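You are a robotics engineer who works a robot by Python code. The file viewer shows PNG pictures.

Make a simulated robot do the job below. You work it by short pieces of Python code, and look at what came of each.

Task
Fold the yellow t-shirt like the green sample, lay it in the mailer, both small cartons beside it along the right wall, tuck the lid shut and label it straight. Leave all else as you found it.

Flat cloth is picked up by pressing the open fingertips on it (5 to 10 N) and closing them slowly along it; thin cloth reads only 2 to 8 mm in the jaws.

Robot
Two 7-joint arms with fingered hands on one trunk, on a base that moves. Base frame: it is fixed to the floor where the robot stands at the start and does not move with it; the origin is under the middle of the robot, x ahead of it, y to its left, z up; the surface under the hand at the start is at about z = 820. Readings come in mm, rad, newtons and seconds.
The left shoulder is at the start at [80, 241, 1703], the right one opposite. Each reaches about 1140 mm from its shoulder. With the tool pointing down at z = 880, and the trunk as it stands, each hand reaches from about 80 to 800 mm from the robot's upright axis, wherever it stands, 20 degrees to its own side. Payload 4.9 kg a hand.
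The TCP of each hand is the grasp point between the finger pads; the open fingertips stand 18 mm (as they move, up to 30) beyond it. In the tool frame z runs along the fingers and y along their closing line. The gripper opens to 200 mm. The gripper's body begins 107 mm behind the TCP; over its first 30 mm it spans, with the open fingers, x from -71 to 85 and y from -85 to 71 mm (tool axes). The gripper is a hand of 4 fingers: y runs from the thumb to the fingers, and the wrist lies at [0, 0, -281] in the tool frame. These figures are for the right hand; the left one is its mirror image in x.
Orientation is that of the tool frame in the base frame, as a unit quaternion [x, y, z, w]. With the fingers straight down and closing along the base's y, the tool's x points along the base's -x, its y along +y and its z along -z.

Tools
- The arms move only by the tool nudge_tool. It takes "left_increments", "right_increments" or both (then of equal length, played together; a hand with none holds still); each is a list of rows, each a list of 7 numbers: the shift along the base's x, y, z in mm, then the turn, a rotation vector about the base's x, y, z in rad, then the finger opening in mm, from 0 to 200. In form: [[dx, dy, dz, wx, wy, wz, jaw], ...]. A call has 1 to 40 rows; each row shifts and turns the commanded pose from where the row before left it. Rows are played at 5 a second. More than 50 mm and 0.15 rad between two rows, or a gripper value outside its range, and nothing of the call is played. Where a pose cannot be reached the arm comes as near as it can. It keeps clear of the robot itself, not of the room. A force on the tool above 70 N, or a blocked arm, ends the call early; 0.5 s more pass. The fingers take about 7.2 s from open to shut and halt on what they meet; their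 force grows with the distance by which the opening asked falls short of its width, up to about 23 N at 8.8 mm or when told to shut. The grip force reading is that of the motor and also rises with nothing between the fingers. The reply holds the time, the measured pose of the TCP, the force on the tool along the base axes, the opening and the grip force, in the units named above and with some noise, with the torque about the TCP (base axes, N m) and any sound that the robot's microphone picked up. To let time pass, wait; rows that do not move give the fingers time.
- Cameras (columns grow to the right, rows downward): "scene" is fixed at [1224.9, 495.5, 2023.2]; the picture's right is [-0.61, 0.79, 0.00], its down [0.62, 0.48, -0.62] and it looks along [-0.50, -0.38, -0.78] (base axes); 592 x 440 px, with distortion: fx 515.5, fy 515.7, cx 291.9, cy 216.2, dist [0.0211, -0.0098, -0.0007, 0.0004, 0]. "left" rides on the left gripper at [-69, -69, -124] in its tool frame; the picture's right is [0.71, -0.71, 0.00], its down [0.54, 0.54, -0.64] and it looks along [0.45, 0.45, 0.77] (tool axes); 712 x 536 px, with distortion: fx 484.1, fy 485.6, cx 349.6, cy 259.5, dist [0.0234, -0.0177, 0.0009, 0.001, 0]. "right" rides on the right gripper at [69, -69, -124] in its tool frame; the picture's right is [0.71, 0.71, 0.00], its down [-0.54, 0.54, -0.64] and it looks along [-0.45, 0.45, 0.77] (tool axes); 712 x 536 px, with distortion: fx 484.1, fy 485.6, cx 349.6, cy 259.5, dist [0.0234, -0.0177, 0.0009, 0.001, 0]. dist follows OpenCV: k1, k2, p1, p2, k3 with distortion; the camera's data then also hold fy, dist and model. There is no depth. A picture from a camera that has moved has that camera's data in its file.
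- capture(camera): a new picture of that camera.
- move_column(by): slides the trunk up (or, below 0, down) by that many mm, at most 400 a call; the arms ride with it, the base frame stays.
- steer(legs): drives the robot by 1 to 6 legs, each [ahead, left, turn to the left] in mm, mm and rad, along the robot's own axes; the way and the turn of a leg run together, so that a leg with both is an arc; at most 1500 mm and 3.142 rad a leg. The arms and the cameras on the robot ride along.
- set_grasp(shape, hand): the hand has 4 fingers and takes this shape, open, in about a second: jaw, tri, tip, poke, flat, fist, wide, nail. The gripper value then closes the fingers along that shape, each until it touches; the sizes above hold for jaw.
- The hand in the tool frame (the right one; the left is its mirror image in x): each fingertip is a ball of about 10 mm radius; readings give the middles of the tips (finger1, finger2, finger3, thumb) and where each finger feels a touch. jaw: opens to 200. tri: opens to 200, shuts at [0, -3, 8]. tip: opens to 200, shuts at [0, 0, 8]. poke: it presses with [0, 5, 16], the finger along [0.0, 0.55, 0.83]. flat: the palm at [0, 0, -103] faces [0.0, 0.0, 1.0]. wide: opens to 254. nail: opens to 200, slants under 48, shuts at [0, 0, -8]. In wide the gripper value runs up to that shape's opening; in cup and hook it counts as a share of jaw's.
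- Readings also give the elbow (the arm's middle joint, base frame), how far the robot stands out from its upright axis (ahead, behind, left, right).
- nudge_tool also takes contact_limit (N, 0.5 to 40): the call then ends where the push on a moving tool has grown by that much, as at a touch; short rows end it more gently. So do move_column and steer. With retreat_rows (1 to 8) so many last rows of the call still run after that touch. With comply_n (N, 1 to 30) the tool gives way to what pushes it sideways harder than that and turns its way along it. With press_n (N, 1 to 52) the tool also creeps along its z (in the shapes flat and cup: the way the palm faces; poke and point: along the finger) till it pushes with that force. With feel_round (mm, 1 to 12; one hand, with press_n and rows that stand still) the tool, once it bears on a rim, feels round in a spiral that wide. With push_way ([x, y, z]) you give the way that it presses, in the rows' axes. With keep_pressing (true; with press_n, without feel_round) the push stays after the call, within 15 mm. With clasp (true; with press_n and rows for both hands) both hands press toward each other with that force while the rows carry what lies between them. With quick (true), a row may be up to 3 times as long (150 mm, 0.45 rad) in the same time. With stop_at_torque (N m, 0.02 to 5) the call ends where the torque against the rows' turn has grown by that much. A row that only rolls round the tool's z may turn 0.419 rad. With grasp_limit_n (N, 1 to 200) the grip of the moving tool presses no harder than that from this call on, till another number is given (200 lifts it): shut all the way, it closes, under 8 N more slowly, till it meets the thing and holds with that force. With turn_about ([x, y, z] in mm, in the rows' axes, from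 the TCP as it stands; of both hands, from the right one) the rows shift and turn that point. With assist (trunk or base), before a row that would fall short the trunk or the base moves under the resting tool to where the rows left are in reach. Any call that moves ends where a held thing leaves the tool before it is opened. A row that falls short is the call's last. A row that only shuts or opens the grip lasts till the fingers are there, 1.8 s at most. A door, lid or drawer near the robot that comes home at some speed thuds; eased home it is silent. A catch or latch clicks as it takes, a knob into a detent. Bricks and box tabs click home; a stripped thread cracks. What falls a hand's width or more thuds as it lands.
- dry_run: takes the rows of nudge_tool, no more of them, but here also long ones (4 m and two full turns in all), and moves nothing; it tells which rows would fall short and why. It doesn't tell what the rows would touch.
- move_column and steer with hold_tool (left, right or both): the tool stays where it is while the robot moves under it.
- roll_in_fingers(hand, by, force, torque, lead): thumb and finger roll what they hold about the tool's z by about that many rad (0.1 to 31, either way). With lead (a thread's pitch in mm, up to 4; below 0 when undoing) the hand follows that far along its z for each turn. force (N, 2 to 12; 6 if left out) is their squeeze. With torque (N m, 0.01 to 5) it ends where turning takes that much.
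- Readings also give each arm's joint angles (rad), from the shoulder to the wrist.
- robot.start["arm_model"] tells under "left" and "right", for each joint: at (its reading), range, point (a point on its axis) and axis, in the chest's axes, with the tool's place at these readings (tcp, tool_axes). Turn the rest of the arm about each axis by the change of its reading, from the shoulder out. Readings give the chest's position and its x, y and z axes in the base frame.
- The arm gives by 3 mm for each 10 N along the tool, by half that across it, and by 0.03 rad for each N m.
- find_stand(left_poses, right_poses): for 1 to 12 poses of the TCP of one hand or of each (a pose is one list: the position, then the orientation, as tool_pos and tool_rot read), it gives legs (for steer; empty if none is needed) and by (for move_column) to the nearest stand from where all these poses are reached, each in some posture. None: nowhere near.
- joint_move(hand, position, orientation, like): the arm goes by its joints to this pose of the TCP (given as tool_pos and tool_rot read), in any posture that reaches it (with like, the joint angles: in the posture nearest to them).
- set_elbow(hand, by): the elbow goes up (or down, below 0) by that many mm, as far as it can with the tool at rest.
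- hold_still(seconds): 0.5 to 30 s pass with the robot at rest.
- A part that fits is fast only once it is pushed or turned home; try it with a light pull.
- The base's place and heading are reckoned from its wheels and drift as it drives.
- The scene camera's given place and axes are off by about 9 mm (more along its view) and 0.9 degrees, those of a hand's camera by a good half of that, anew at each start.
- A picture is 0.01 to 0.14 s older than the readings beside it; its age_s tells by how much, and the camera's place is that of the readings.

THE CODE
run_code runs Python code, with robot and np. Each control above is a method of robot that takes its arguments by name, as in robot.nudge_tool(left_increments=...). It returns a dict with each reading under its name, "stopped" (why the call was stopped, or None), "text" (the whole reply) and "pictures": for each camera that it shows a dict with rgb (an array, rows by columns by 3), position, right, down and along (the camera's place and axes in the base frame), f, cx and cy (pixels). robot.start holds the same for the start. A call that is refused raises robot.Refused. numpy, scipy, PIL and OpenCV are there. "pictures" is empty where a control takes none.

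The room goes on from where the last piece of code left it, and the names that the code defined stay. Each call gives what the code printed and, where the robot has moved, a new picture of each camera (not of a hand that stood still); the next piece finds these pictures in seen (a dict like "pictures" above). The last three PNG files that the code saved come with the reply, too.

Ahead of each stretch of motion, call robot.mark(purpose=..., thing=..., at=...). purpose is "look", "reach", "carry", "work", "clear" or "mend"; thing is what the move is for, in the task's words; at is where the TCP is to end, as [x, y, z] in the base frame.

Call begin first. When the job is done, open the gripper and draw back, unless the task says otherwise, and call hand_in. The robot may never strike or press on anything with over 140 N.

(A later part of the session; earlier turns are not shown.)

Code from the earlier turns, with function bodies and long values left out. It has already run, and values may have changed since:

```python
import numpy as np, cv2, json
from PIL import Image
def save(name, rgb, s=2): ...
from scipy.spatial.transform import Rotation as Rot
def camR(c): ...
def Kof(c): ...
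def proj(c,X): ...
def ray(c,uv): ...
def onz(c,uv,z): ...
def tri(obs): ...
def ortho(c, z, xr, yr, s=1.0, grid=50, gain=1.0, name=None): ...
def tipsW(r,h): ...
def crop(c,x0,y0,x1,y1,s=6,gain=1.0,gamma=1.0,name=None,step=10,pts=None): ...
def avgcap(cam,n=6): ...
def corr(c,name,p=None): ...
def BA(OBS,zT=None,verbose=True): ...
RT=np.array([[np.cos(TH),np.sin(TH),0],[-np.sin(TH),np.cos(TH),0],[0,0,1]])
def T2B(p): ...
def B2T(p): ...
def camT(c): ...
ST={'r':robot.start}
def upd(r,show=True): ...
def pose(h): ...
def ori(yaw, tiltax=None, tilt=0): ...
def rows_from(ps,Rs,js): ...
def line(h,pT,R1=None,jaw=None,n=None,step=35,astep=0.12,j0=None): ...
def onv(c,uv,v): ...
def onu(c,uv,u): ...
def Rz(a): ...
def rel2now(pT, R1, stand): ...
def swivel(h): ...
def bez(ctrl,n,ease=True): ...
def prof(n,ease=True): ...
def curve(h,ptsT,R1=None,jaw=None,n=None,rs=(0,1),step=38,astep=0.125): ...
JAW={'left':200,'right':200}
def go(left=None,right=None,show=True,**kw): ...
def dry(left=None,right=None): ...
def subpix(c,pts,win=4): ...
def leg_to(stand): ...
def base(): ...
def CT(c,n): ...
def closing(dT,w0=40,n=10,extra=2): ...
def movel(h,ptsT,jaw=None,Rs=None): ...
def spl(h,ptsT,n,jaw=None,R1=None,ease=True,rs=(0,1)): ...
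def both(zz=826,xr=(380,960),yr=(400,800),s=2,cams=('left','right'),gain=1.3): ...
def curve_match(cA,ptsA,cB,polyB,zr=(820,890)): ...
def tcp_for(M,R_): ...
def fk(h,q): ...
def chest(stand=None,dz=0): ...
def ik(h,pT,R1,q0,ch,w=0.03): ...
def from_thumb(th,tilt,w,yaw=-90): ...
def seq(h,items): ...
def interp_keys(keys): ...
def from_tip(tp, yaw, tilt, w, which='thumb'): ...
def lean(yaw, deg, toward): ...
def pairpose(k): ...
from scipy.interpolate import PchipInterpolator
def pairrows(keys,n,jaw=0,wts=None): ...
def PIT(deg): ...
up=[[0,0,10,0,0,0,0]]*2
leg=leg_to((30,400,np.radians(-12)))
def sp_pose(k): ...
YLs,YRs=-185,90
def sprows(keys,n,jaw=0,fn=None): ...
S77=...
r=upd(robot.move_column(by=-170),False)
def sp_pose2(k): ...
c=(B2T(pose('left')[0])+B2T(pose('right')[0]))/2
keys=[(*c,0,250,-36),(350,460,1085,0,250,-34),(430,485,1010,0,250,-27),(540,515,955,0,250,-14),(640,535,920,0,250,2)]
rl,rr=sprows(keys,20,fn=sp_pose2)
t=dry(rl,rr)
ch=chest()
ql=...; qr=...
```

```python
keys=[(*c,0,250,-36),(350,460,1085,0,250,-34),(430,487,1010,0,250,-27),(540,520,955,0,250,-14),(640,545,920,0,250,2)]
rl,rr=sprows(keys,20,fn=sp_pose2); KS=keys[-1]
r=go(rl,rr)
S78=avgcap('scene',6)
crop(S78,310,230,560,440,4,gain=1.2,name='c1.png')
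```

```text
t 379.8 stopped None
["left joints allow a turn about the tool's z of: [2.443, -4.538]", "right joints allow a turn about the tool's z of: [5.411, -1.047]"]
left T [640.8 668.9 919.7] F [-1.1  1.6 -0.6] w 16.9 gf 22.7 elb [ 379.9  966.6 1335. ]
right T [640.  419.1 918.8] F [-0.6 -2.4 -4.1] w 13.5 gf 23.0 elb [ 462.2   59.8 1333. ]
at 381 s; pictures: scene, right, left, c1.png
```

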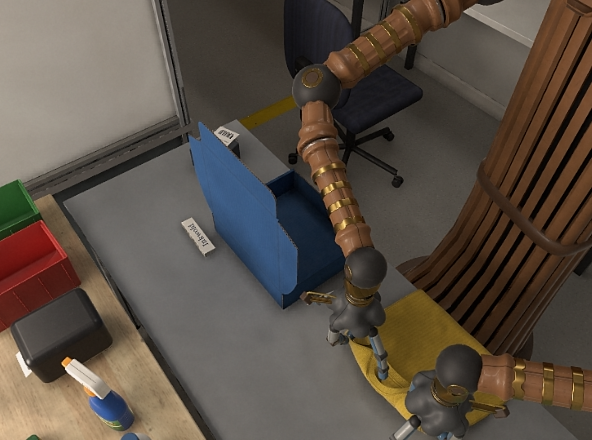

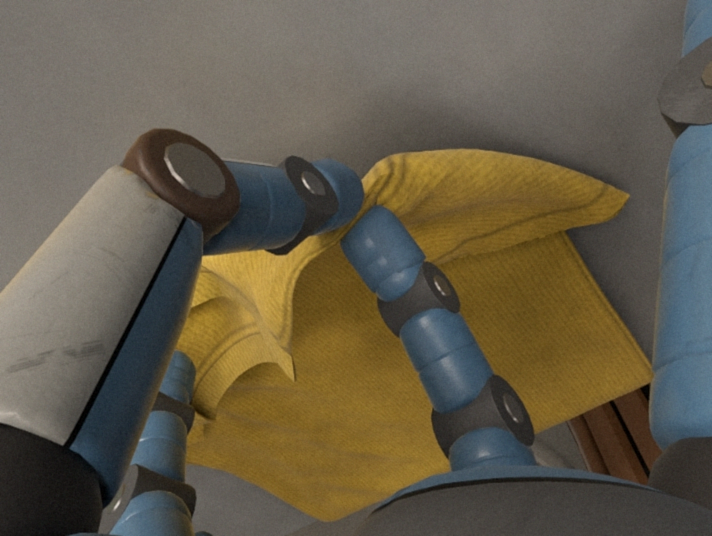

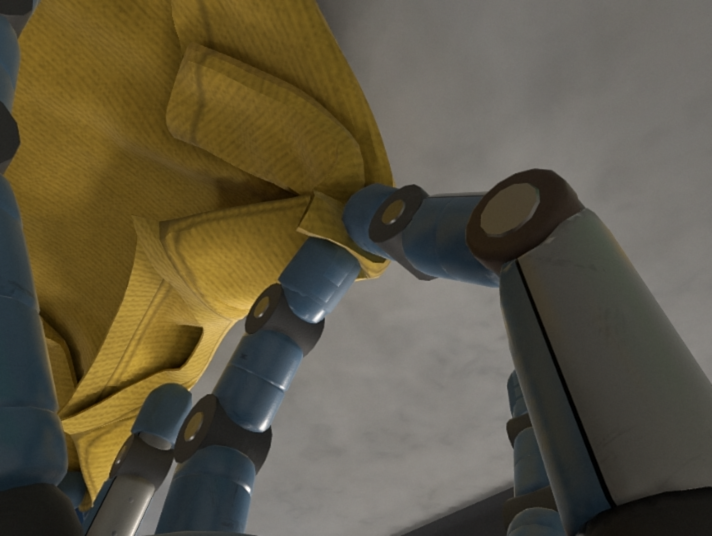

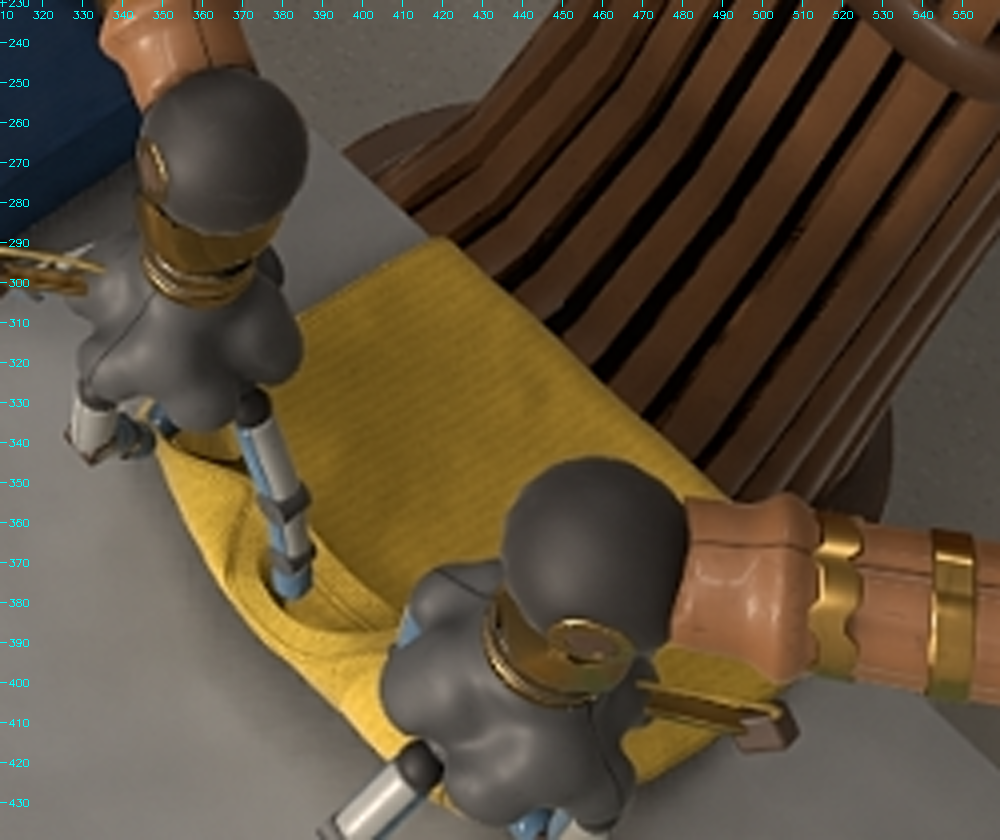

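```python
def sp_pose3(k):
    cu,cv,cz,ph,s,pit=k; d=np.array([-np.sin(np.radians(ph)),np.cos(np.radians(ph)),0]); c=np.array([cu,cv,cz])
    return (c+s/2*d,PIT(0)*ori(YLs+ph)),(c-s/2*d,PIT(pit)*ori(YRs+ph))
keys=[KS,(740,551,895,0,252,10),(800,552,875,0,254,14),(835,552,858,0,255,15)]
rl,rr=sprows(keys,14,fn=sp_pose3); KS=keys[-1]; t=dry(rl,rr)
ch=chest(); ql=np.array(r['left_joint angles']); qr=np.array(r['right_joint angles'])
for k in keys:
    (pl,Rl),(pr,Rr)=sp_pose3(k); ql,el,El,_=ik('left',pl,Rl,ql,ch); qr,er,Er,Wr=ik('right',pr,Rr,qr,ch)
    a=(Wr-Er)/np.linalg.norm(Wr-Er); w_=np.array([690,288,1160])-Er
    print(k[:3],el,np.round(El),er,np.round(Er),np.round(Wr),np.round(np.linalg.norm(w_-a*(w_@a))))
```

```text
every row is in reach
left fingertips at the last pose, as now bent (base frame): [[865.0, 497.0, 851.0], [972.0, 453.0, 856.0], [1084.0, 423.0, 852.0], [978.0, 471.0, 853.0]]
right fingertips at the last pose, as now bent (base frame): [[885.0, 93.0, 855.0], [908.0, 214.0, 855.0], [942.0, 325.0, 853.0], [926.0, 209.0, 856.0]]
(640, 545, 920) 0.0 [ 384.  968. 1332.] 0.0 [ 464.   64. 1333.] [ 630.  420. 1201.] 130.0
(740, 551, 895) 0.0 [ 439.  921. 1323.] 0.0 [ 470.  112. 1329.] [ 691.  425. 1172.] 95.0
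(800, 552, 875) 0.0 [ 473.  879. 1315.] 0.0 [ 467.  156. 1320.] [ 732.  425. 1147.] 78.0
(835, 552, 858) 0.0 [ 494.  845. 1308.] 0.1 [ 458.  208. 1309.] [ 762.  425. 1129.] 76.0
at 381 s; pictures: scene
```

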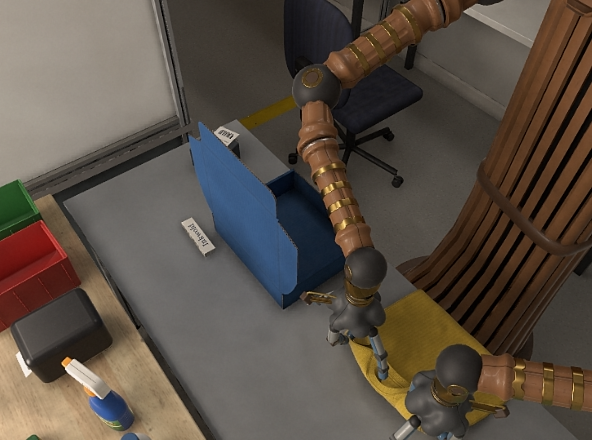

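```python
r=go(rl,rr)
S79=avgcap('scene',6); L79=avgcap('left',4); R79=avgcap('right',4)
ims=[ortho(CT(c,n),824,(340,940),(280,860),0.9,grid=50,gain=1.3) for c,n in ((S79,'scene'),(R79,'right'))]
Image.fromarray(np.concatenate(ims,1)).save('o1.png')
```

```text
t 384.7 stopped None
["left joints allow a turn about the tool's z of: [1.92, -4.363]", "right joints allow a turn about the tool's z of: [5.411, -0.698]"]
left T [834.9 680.2 857.5] F [-2.   1.   0.5] w 16.9 gf 22.8 elb [ 487.3  848.9 1311. ]
right T [835.4 425.8 858.7] F [ 0.9 -1.  -2.2] w 13.5 gf 22.9 elb [ 456.   197.3 1310. ]
at 385 s; pictures: scene, right, left, o1.png
```

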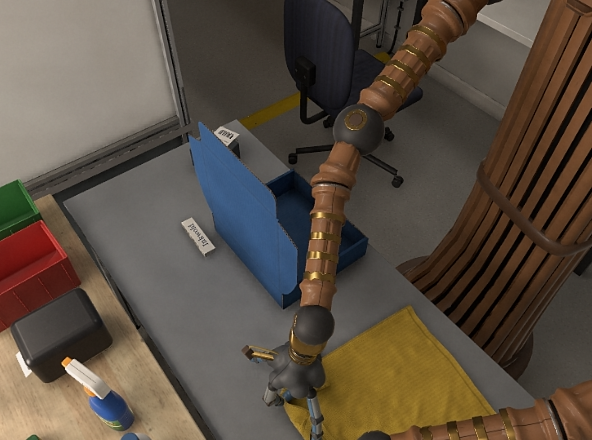

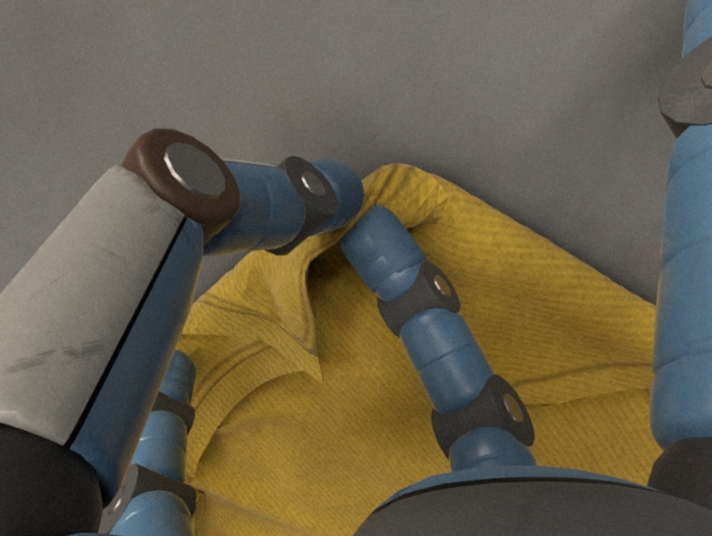

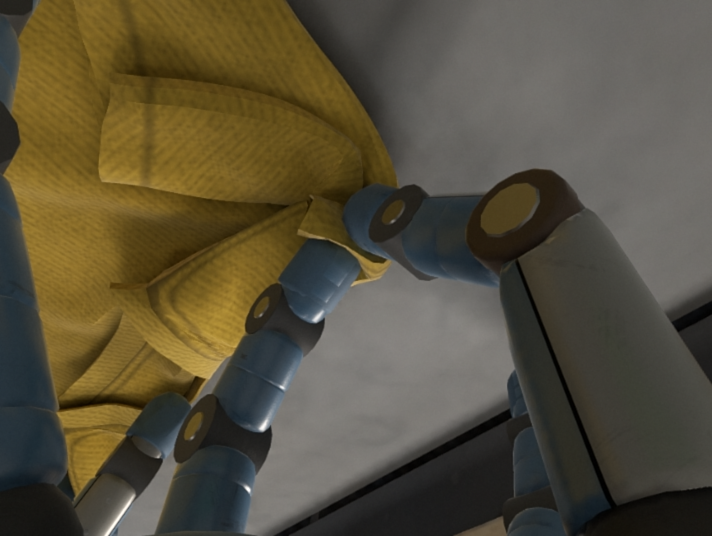

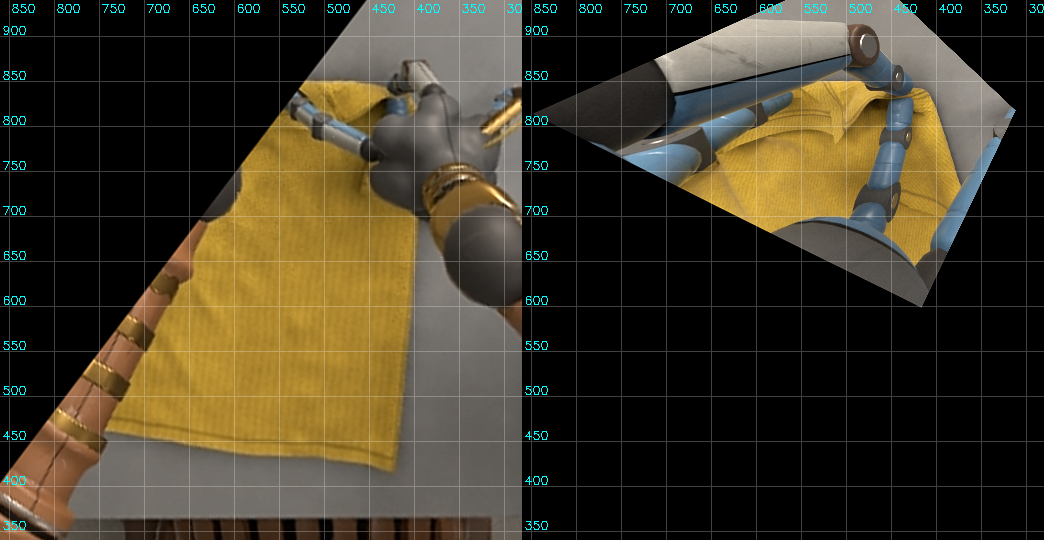

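```python
robot.mark(purpose='clear',thing='yellow t-shirt',at=T2B((780,470,1010)).tolist())
ws=[6,12,18,24,30,36]
rl=[[*T2B((1.5,0,0)).tolist(),0,0,0,w] for w in ws]; rr=[[*T2B((1.5,0,0)).tolist(),0,0,0,w] for w in ws]
r=go(rl,rr,show=False)
rl=curve('left',[(850,682,930),(700,720,1080),(560,700,1090)],R1=ori(-180),jaw=60,n=14,rs=(0.2,1))
rr=curve('right',[(845,428,930),(820,460,1000),(790,480,1020)],R1=PIT(10)*ori(90),jaw=60,n=14,rs=(0.2,1))
t=dry(rl,rr)
r=go(rl,rr)
S80=avgcap('scene',6); L80=avgcap('left',5); R80=avgcap('right',5)
ims=[ortho(CT(c,n),826,(380,960),(300,860),1.1,grid=20,gain=1.3) for c,n in ((L80,'left'),(R80,'right'))]
Image.fromarray(np.concatenate(ims,1)).save('o1.png')
ortho(CT(S80,'scene'),826,(380,960),(300,860),1.6,grid=20,gain=1.3,name='o2.png')
```

```text
every row is in reach
left fingertips at the last pose, as now bent (base frame): [[570.0, 579.0, 1104.0], [705.0, 518.0, 1082.0], [854.0, 510.0, 1103.0], [718.0, 572.0, 1082.0]]
right fingertips at the last pose, as now bent (base frame): [[844.0, 136.0, 1033.0], [856.0, 283.0, 1008.0], [914.0, 415.0, 1031.0], [909.0, 270.0, 1017.0]]
t 389.7 stopped stopped in row 13 (left hand): the arm was blocked (forearm on something outside); the commanded pose is now the measured one
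["left joints allow a turn about the tool's z of: [2.443, -3.84]", "right joints allow a turn about the tool's z of: [5.411, -0.873]", 'the left forearm leant on something, up to 24 N', 'stops so far: 1', 'stopped in row 13 (left hand): the arm was blocked (forearm on something outside); the commanded pose is now the measured one']
left T [ 627.4  704.6 1075.7] F [-0.2  1.  -0.8] w 59.0 gf 0.1 elb [ 349.2 1011.5 1420. ]
right T [ 808.5  464.5 1000.1] F [-0.4 -0.8 -1.3] w 60.3 gf 0.1 elb [ 487.6  156.7 1385. ]
at 390 s; pictures: scene, right, left, o1.png, o2.png
```

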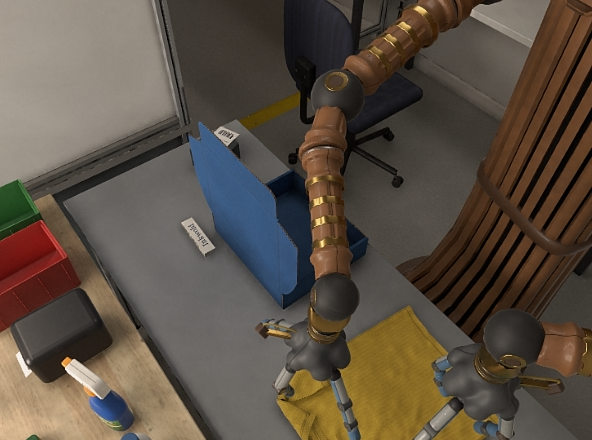

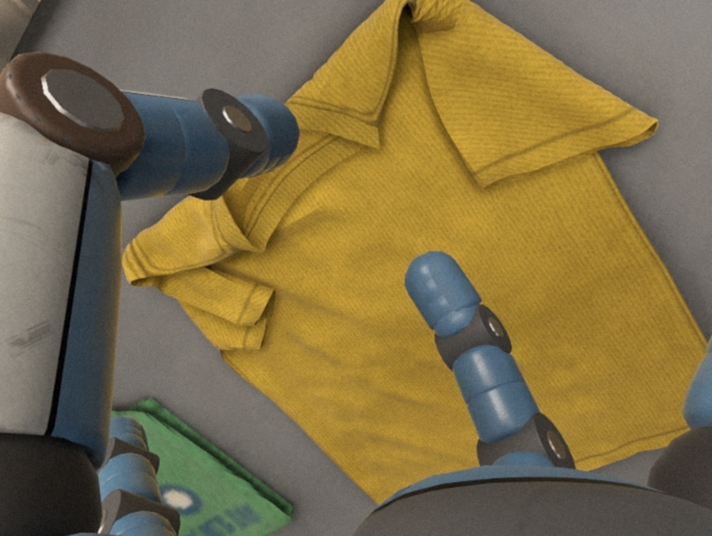

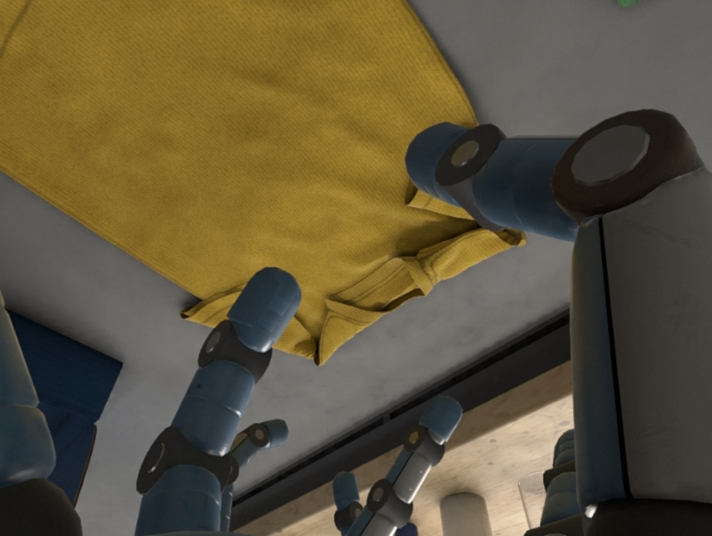

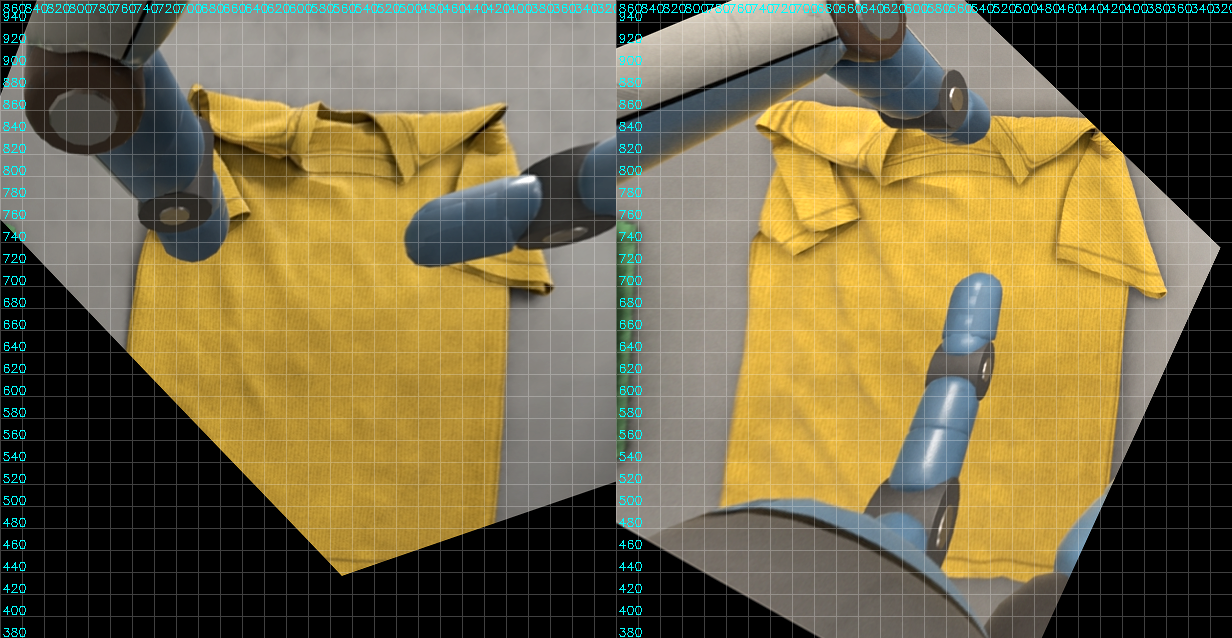

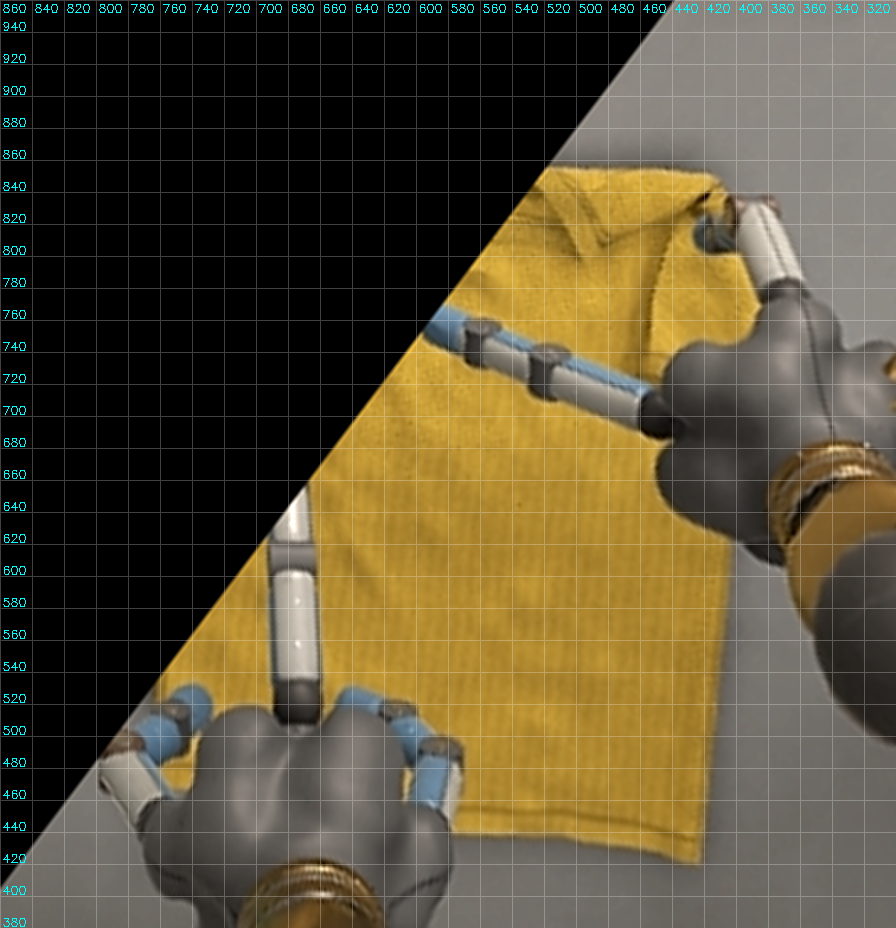

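```python
robot.mark(purpose='mend',thing='left elbow off the wall',at=pose('left')[0].tolist())
r=upd(robot.set_elbow(hand='left',by=-130),True)
print(r['left_joint angles'])
def track(h,rows):
    p,R_=pose(h); q=np.array(ST['r'][h+'_joint angles']); ch=chest(); out=[]
    for x in rows:
        p=p+np.array(x[:3]); R_=Rot.from_rotvec(x[3:6])*R_
        q,e,E,W=ik(h,B2T(p),R_,q,ch); out.append((B2T(p),R_,E,W,e,q))
    return out
def segd(A,B,P):
    a=B-A; t=np.clip((P-A)@a/(a@a),0,1); return np.linalg.norm(P-A-t*a)
LIDPTS=np.array([(690,v,z) for v in np.linspace(-100,215,8) for z in (1000,1130,1255)]+[(690,v,z) for v in (288,250,-135,-172) for z in (980,1070,1160)],float)
def chk(rl=None,rr=None,lid=True):
    ok=True
    for h,rows in (('left',rl),('right',rr)):
        if rows is None: continue
        T_=track(h,rows); Ev=np.array([t[2] for t in T_])
        dl=min(min(min(segd(t[2],t[3],P),segd(t[3],t[0]+(t[1].apply([0,0,-180])@RT),P)) for P in LIDPTS) for t in T_)
        mx=max(np.linalg.norm(x[:3]) for x in rows); ma=max(np.linalg.norm(x[3:6]) for x in rows)
        print(h,'n',len(rows),'elbow v',round(Ev[:,1].min()),round(Ev[:,1].max()),'end',np.round(Ev[-1]),'lid',round(dl),'err',max(t[4] for t in T_),'step',round(mx),round(ma,3))
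        if h=='left' and Ev[:,1].max()>985: ok=False
        if lid and dl<65: ok=False
    a={}
    if rl is not None: a['left_increments']=rl
    if rr is not None: a['right_increments']=rr
    t=robot.dry_run(**a)['text']
    if not t.startswith('every row'): ok=False; print(t)
    return ok
a=ortho(CT(R80,'right'),828,(660,900),(340,780),2.6,grid=20,gain=1.3,name='o1.png')
a=ortho(CT(L80,'left'),828,(660,900),(340,780),2.6,grid=20,gain=1.5,name='o2.png')
```

```text
t 390.7 stopped stopped (left hand): the arm was blocked; the commanded pose is now the measured one
['left hand out of reach, approached as far as the arm can: row 1', 'the left forearm leant on something, up to 29 N', 'stops so far: 2', 'stopped (left hand): the arm was blocked; the commanded pose is now the measured one']
left T [ 628.   703.8 1075.7] F [-0.3  1.5 -0.9] w 59.0 gf 0.1 elb [ 342.9 1007.9 1393. ]
right T [808.1 464.3 999.8] F [-1.  -0.  -1.7] w 60.3 gf 0.0 elb [ 487.4  157.7 1385. ]
[1.433, 1.342, -1.775, 2.117, 1.262, -1.518, -0.667]
at 391 s; pictures: scene, o1.png, o2.png
```

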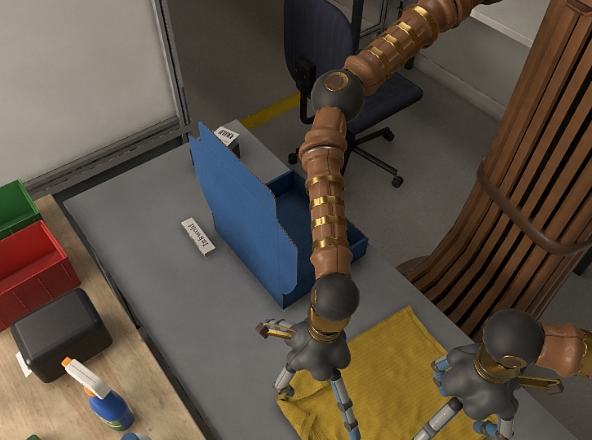

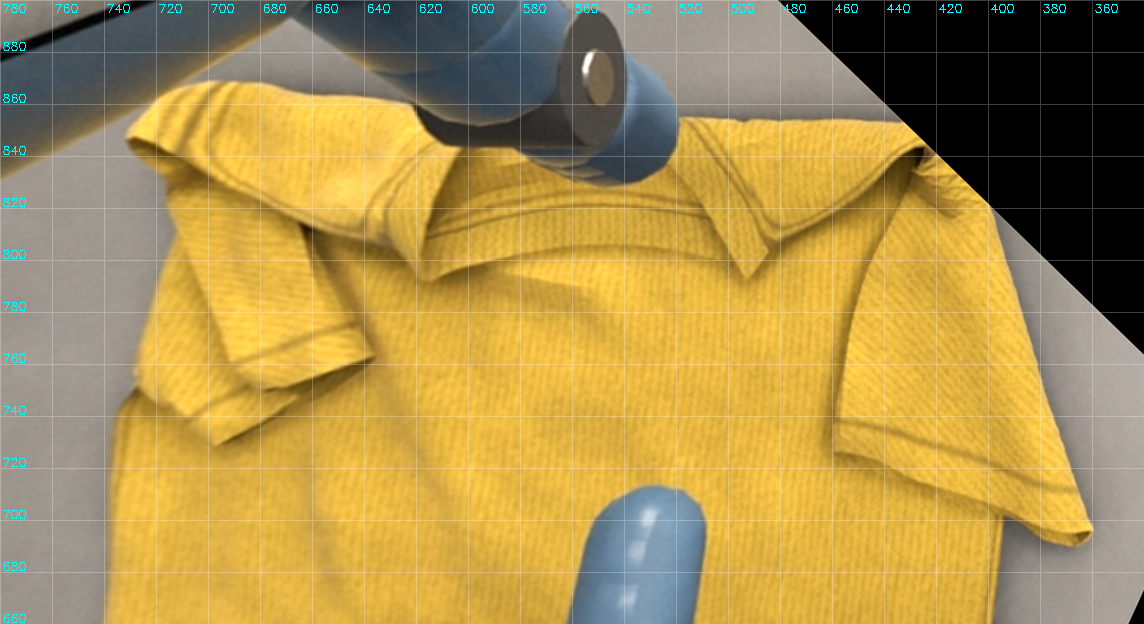

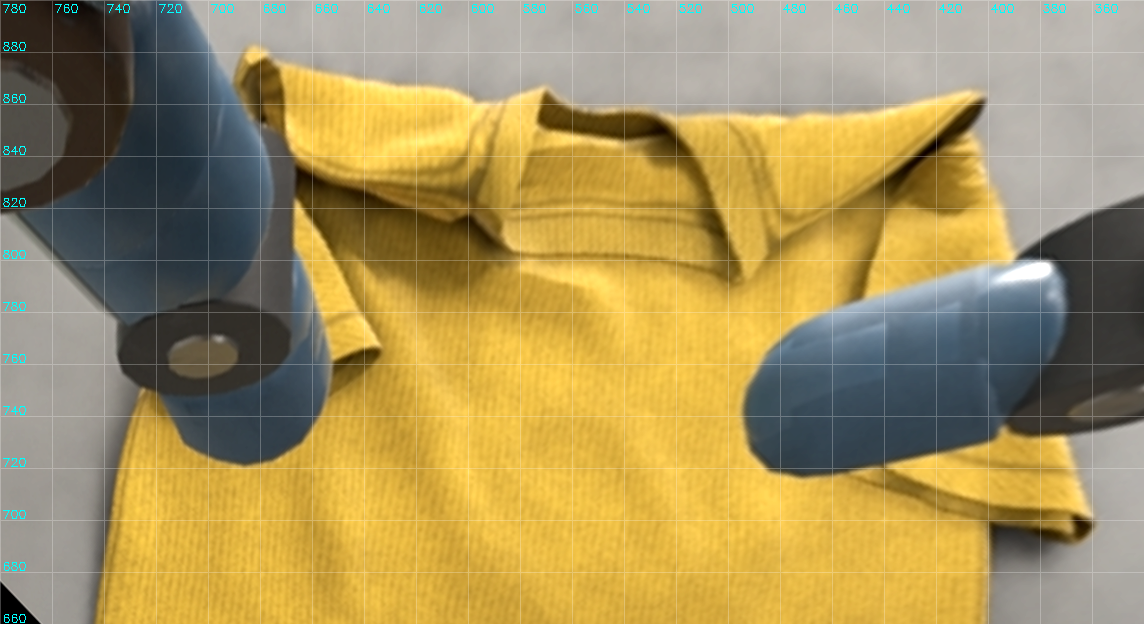

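```python
def handpts(h,pT,R_,w,shape):
    m=1 if h=='right' else -1; P=[]
    def fing(d,t):
        d=np.array(d,float); tip=d*t[0]+[0,0,t[1]]; base=d*55+[0,0,-105]
        mid=d*(58+0.33*(t[0]-10))+[0,0,-42] if t[0]<125 else d*108+[0,0,-55]
        for a,b in ((base,mid),(mid,tip)):
            for s in (0,.33,.66,1): P.append((a+(b-a)*s,12))
    for d in ((0,1,0),(0,-1,0)): fing(d,(w/2+10,8))
    for d in ((1,0,0),(-1,0,0)): fing(d,(146,-14) if (shape=='tip' and w>0) else ((116,6) if shape=='tip' else (w/2+12,8)))
    P+=[(np.array([0,0,-140.]),68),(np.array([0,0,-215.]),45),(np.array([0,0,-290.]),55),(np.array([69*m,-69,-128.]),20)]
    X=np.array([p for p,_ in P]); return pT+R_.apply(X)@RT,np.array([q for _,q in P])
def lidd(X,rad):
    # distance to the standing lid with its flaps (plane u=690)
    d=np.full(len(X),1e9)
    for v0,v1,z0,z1 in ((-105,220,820,1255),(-172,288,915,1160)):
        dv=np.maximum(0,np.maximum(v0-X[:,1],X[:,1]-v1)); dz=np.maximum(0,np.maximum(z0-X[:,2],X[:,2]-z1))
        d=np.minimum(d,np.sqrt((X[:,0]-690)**2+dv**2+dz**2))
    return (d-rad).min()
def chk2(rl=None,rr=None,lid=True):
    ok=chk(rl,rr,lid); n=len(rl if rl is not None else rr); tr={}
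    for h,rows in (('left',rl),('right',rr)):
        p,R_=pose(h); L_=[]
        for i in range(n):
            if rows is not None: p=p+np.array(rows[i][:3]); R_=Rot.from_rotvec(rows[i][3:6])*R_
            L_.append(handpts(h,B2T(p),R_,rows[i][6] if rows is not None else JAW[h],ST['r'][h+'_shape']))
        tr[h]=L_
    dd=[(np.linalg.norm(a[0][:,None]-b[0][None],axis=2)-a[1][:,None]-b[1][None]).min() for a,b in zip(tr['left'],tr['right'])]
    dl={h:round(min(lidd(*x) for x in tr[h])) for h in tr}; lo={h:round(min((x[0][:,2]-x[1]).min() for x in tr[h])) for h in tr}
    print('hand-hand',round(min(dd)),'at',int(np.argmin(dd)),'hand-lid',dl,'lowest',lo)
    return ok and min(dd)>8 and (not lid or min(dl.values())>5)
n=24
rl=curve('left',[(720,700,1070),(790,690,1030),(790,640,1000)],R1=ori(-180),jaw=60,n=n)
rr=curve('right',[(700,470,1010),(480,440,1000),(450,520,930)],R1=ori(-5),jaw=190,n=n,rs=(0,0.55))
for i in range(n): rr[i]=list(rr[i][:6])+[float(min(190,60+5.6*(i+1)))]
print(chk2(rl,rr)); print([round(t[2][1]) for t in track('left',rl)])
```

```text
left n 24 elbow v 900 1007 end [ 476.  900. 1356.] lid 366 err 0.0 step 9 0.001
right n 24 elbow v 67 158 end [ 424.  108. 1248.] lid 142 err 0.0 step 17 0.134
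hand-hand 85 at 6 hand-lid {'left': 289, 'right': 33} lowest {'left': 980, 'right': 910}
False
[1007, 1005, 1001, 998, 994, 990, 986, 982, 978, 974, 969, 964, 959, 954, 948, 942, 936, 930, 924, 918, 912, 906, 902, 900]
at 391 s; pictures: scene
```

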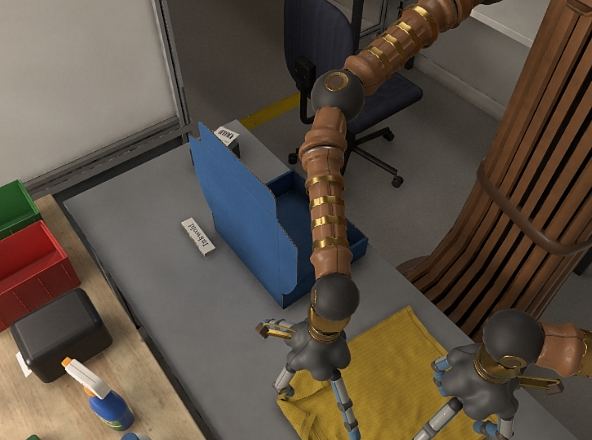

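```python
n=26
rl=spl('left',[(660,672,1066),(730,650,1040),(745,590,1010)],n,jaw=70,R1=ori(-90),rs=(0.35,1))
rr=curve('right',[(700,470,1010),(460,430,1000),(463,600,930),(463,600,848)],R1=ori(-7),jaw=200,n=n,rs=(0,0.55))
for i in range(n): rr[i]=list(rr[i][:6])+[float(min(200,60+5.6*(i+1)))]
ok=chk2(rl,rr); ev=[round(t[2][1]) for t in track('left',rl)]; print(ev)
```

```text
left n 26 elbow v 882 1007 end [ 450.  882. 1286.] lid 308 err 0.0 step 9 0.1
right n 26 elbow v 90 201 end [ 407.  201. 1227.] lid 142 err 0.0 step 19 0.126
hand-hand 19 at 13 hand-lid {'left': 153, 'right': 32} lowest {'left': 990, 'right': 828}
[1007, 1003, 999, 995, 991, 986, 982, 978, 974, 969, 965, 960, 955, 950, 945, 939, 934, 928, 922, 916, 910, 904, 897, 890, 885, 882]
at 391 s; pictures: scene
```

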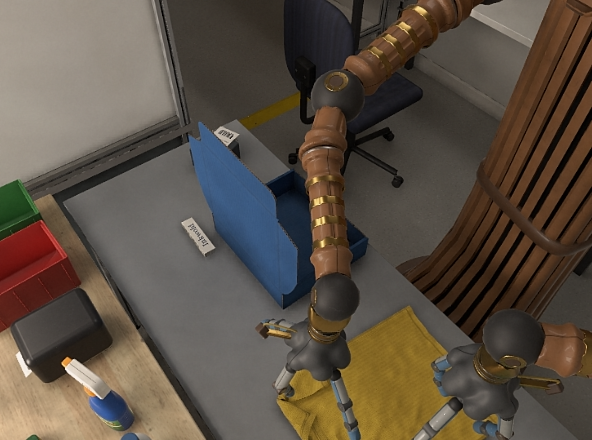

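```python
rl=spl('left',[(672,676,1066),(770,668,1045),(760,600,1010)],n,jaw=70,R1=ori(-90),rs=(0.35,1))
ok=chk2(rl,rr); ev=[round(t[2][1]) for t in track('left',rl)]; print(ev)
robot.mark(purpose='mend',thing='yellow t-shirt hem (draw nearer and square)',at=T2B((463,600,840)).tolist())
r=go(rl,rr)
print([np.round(B2T(p)) for p in tipsW(r,'right')])
```

```text
left n 26 elbow v 883 1006 end [ 457.  883. 1296.] lid 321 err 0.0 step 12 0.1
right n 26 elbow v 90 201 end [ 407.  201. 1227.] lid 142 err 0.0 step 19 0.126
hand-hand 53 at 13 hand-lid {'left': 168, 'right': 32} lowest {'left': 990, 'right': 828}
[1006, 1003, 998, 993, 988, 983, 978, 974, 969, 964, 959, 954, 948, 943, 938, 933, 928, 922, 917, 912, 907, 902, 896, 891, 886, 883]
t 397.0 stopped None
["left joints allow a turn about the tool's z of: [3.84, -2.443]", "right joints allow a turn about the tool's z of: [3.316, -3.142]", 'the left forearm leant on something, up to 15 N', 'stops so far: 2']
left T [ 760.   600.7 1009.7] F [-0.1  0.2  0.3] w 68.6 gf 0.0 elb [ 452.5  881.5 1298. ]
right T [463.6 600.1 847.1] F [ 0.8 -0.1 -1.2] w 199.7 gf 0.0 elb [ 406.2  198.4 1230. ]
[array([319., 617., 860.]), array([477., 710., 839.]), array([608., 582., 861.]), array([451., 491., 839.])]
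at 397 s; pictures: scene, right, left
```

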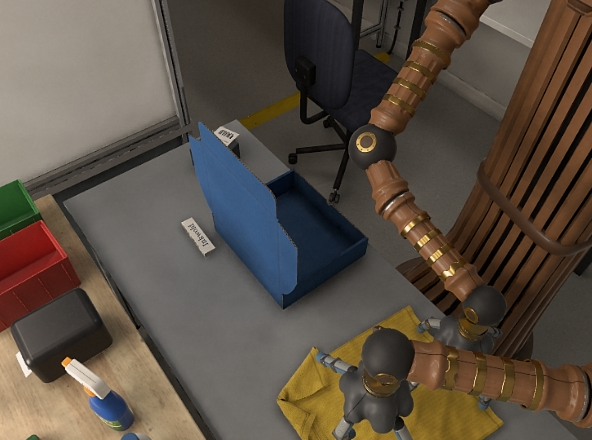

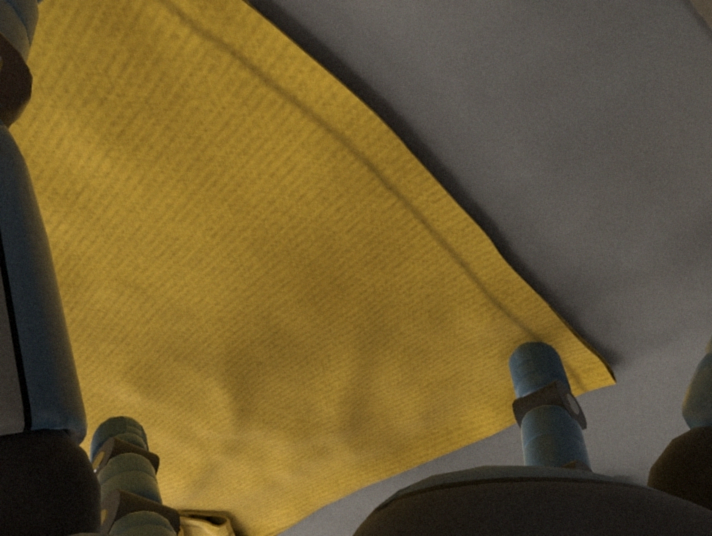

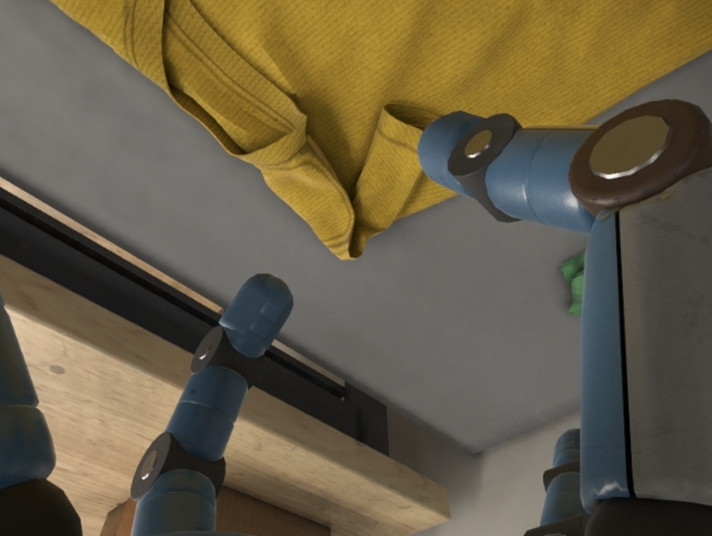

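```python
r=go(None,[[0,0,0,0,0,0,200]]*5,press_n=5,show=False)
p=B2T(pose('right')[0]); print(p, r['right_force'])
rr=curve('right',[(440,560,p[2]),(402,542,p[2])],R1=ori(0.5),n=10)
robot.mark(purpose='mend',thing='yellow t-shirt hem (draw nearer and square)',at=T2B((402,542,840)).tolist())
r=go(None,rr,press_n=5)
S81=avgcap('scene',6); L81=avgcap('left',5); R81=avgcap('right',5)
ims=[ortho(CT(c,n),826,(360,900),(300,820),1.1,grid=20,gain=1.3) for c,n in ((S81,'scene'),(L81,'left'))]
Image.fromarray(np.concatenate(ims,1)).save('o1.png')
```

```text
[463.9 600.7 838.8] [-1.4, 0.3, 0.1]
t 400.9 stopped None
["right joints allow a turn about the tool's z of: [3.491, -3.316]", 'stops so far: 2']
left T [ 759.9  600.6 1009.8] F [-0.3  0.3  0.3] w 68.6 gf 0.0 elb [ 452.5  881.5 1298. ]
right T [403.2 541.5 837.9] F [1.  1.6 6. ] w 198.4 gf 0.0 elb [ 393.2  134.4 1208. ]
at 401 s; pictures: scene, right, o1.png
```

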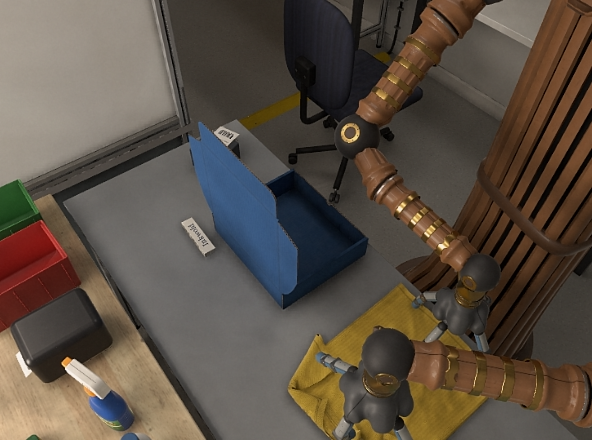

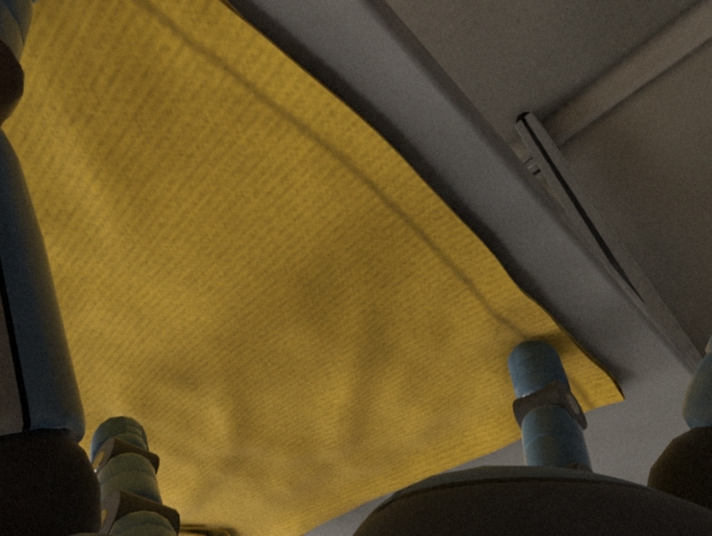

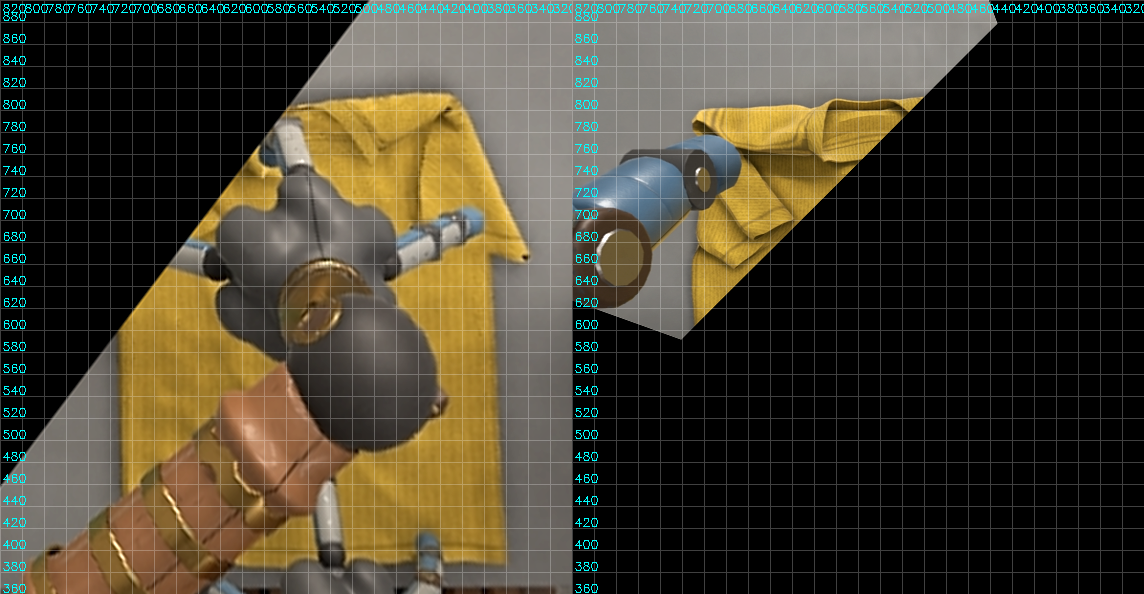

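```python
pT,Rp=from_tip((733,608,833),-90,20,70)
rl=curve('left',[(pT[0]-5,pT[1],pT[2]+70),pT],R1=Rp,jaw=70,n=8,rs=(0,0.8))
ok=chk2(rl,None)
robot.mark(purpose='mend',thing='yellow t-shirt collar (turn it forward)',at=T2B(pT).tolist())
if ok:
    r=go(rl,show=False)
    pts=[(u,608-0.1*(u-733),833) for u in (745,757,769,781,793,805,817)]
    rl=seq('left',[(*from_tip(p,-90,20,70),70) for p in pts])
    r=go(rl)
    cs=avgcap('scene',4);crop(cs,270,320,420,440,6,gain=1.2,name='c1.png')
```

```text
left n 8 elbow v 881 892 end [ 378.  881. 1212.] lid 319 err 0.0 step 24 0.067
hand-hand 120 at 7 hand-lid {'left': 170, 'right': 286} lowest {'left': 821, 'right': 818}
t 405.2 stopped None
["left joints allow a turn about the tool's z of: [4.363, -2.793]", 'stops so far: 2']
left T [857.4 599.9 856.5] F [-2.2  1.8  0.3] w 68.6 gf 0.0 elb [ 436.4  838.4 1232. ]
right T [403.  541.  837.7] F [2.4 1.4 2.4] w 198.4 gf 0.0 elb [ 392.3  134.2 1208. ]
at 405 s; pictures: scene, left, c1.png
```

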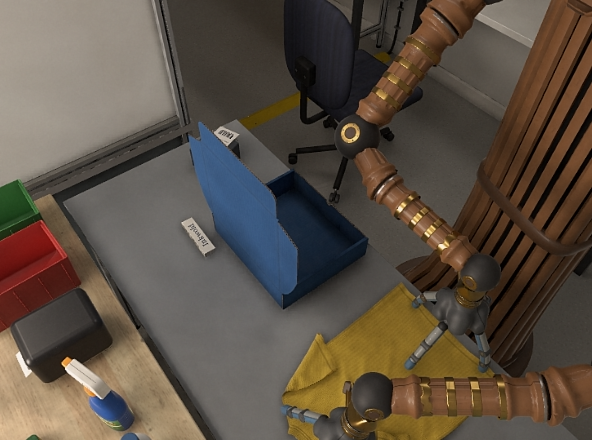

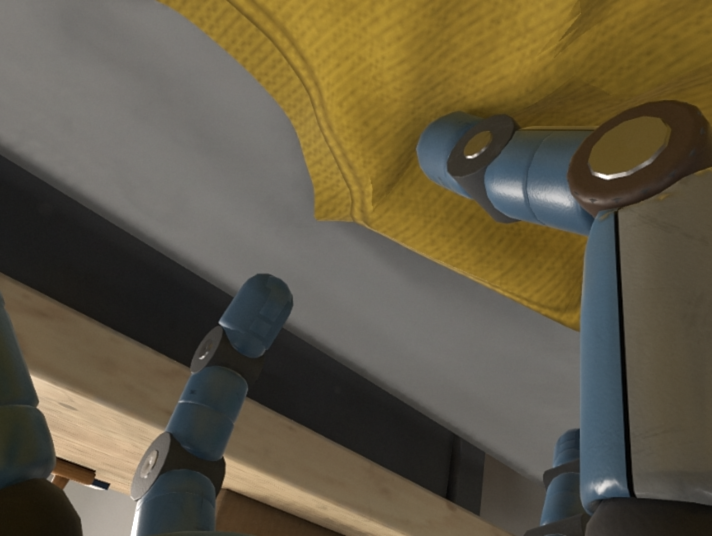

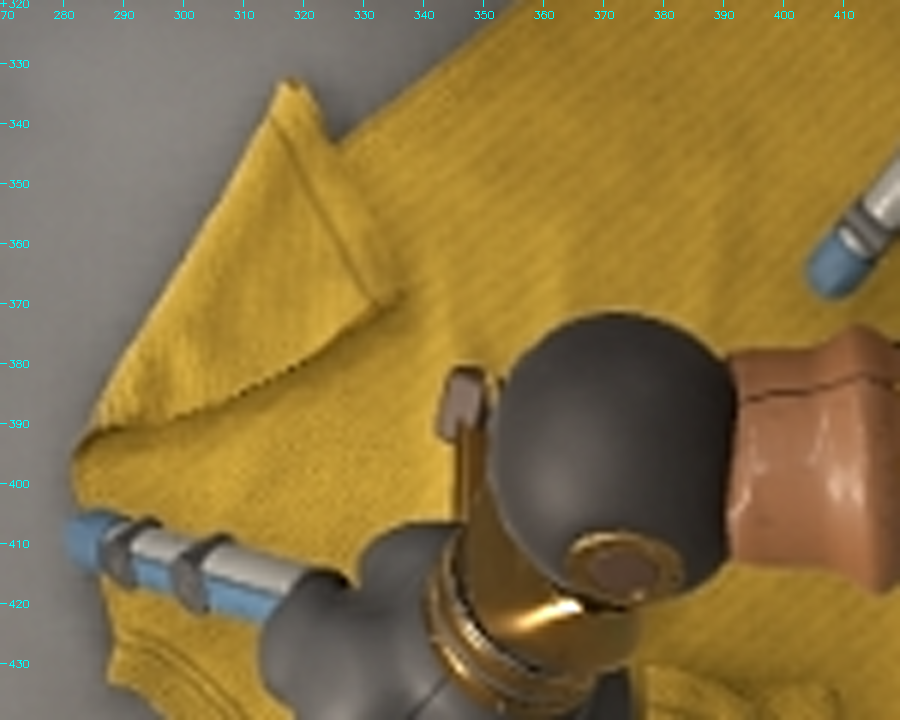

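```python
n=27
rl=curve('left',[(857,600,920),(800,540,1010),(770,470,985)],R1=ori(-180),jaw=50,n=n,rs=(0.15,0.9))
rr=curve('right',[(403,541,910),(400,420,950),(400,372,915)],R1=ori(0),jaw=48,n=n)
for i in range(n): rr[i]=list(rr[i][:6])+[float(max(48,200-5.7*max(0,i)))]
ok=chk2(rl,rr)
robot.mark(purpose='reach',thing='yellow t-shirt, right shoulder and right hem corner',at=T2B((400,372,915)).tolist())
if ok:
    r=go(rl,rr)
    S82=avgcap('scene',6); L82=avgcap('left',5); R82=avgcap('right',5)
    ims=[ortho(CT(c,n_),826,(600,900),(300,760),1.5,grid=20,gain=1.3) for c,n_ in ((S82,'scene'),(L82,'left'))]
    Image.fromarray(np.concatenate(ims,1)).save('o1.png')
    ims=[ortho(CT(c,n_),823,(350,620),(300,760),1.5,grid=20,gain=1.3) for c,n_ in ((S82,'scene'),(R82,'right'))]
    Image.fromarray(np.concatenate(ims,1)).save('o2.png')
```

```text
left n 27 elbow v 803 866 end [ 543.  803. 1364.] lid 199 err 0.0 step 9 0.084
right n 27 elbow v -38 135 end [ 379.  -38. 1252.] lid 284 err 0.0 step 8 0.0
hand-hand 108 at 19 hand-lid {'left': 129, 'right': 155} lowest {'left': 829, 'right': 821}
t 406.5 stopped stopped in row 4 (right hand): the held thing left the tool; the commanded pose is now the measured one
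["left joints allow a turn about the tool's z of: [4.538, -2.793]", "right joints allow a turn about the tool's z of: [3.491, -3.491]", 'stops so far: 2', 'stopped in row 4 (right hand): the held thing left the tool; the commanded pose is now the measured one']
left T [853.8 597.  882.7] F [-2.3  1.2  1.7] w 49.4 gf 0.1 elb [ 435.4  846.4 1238. ]
right T [401.3 536.9 860.7] F [-0.4  0.7 -1.7] w 171.6 gf 0.1 elb [ 397.3  126.1 1214. ]
at 407 s; pictures: scene, right, left, o1.png, o2.png
```

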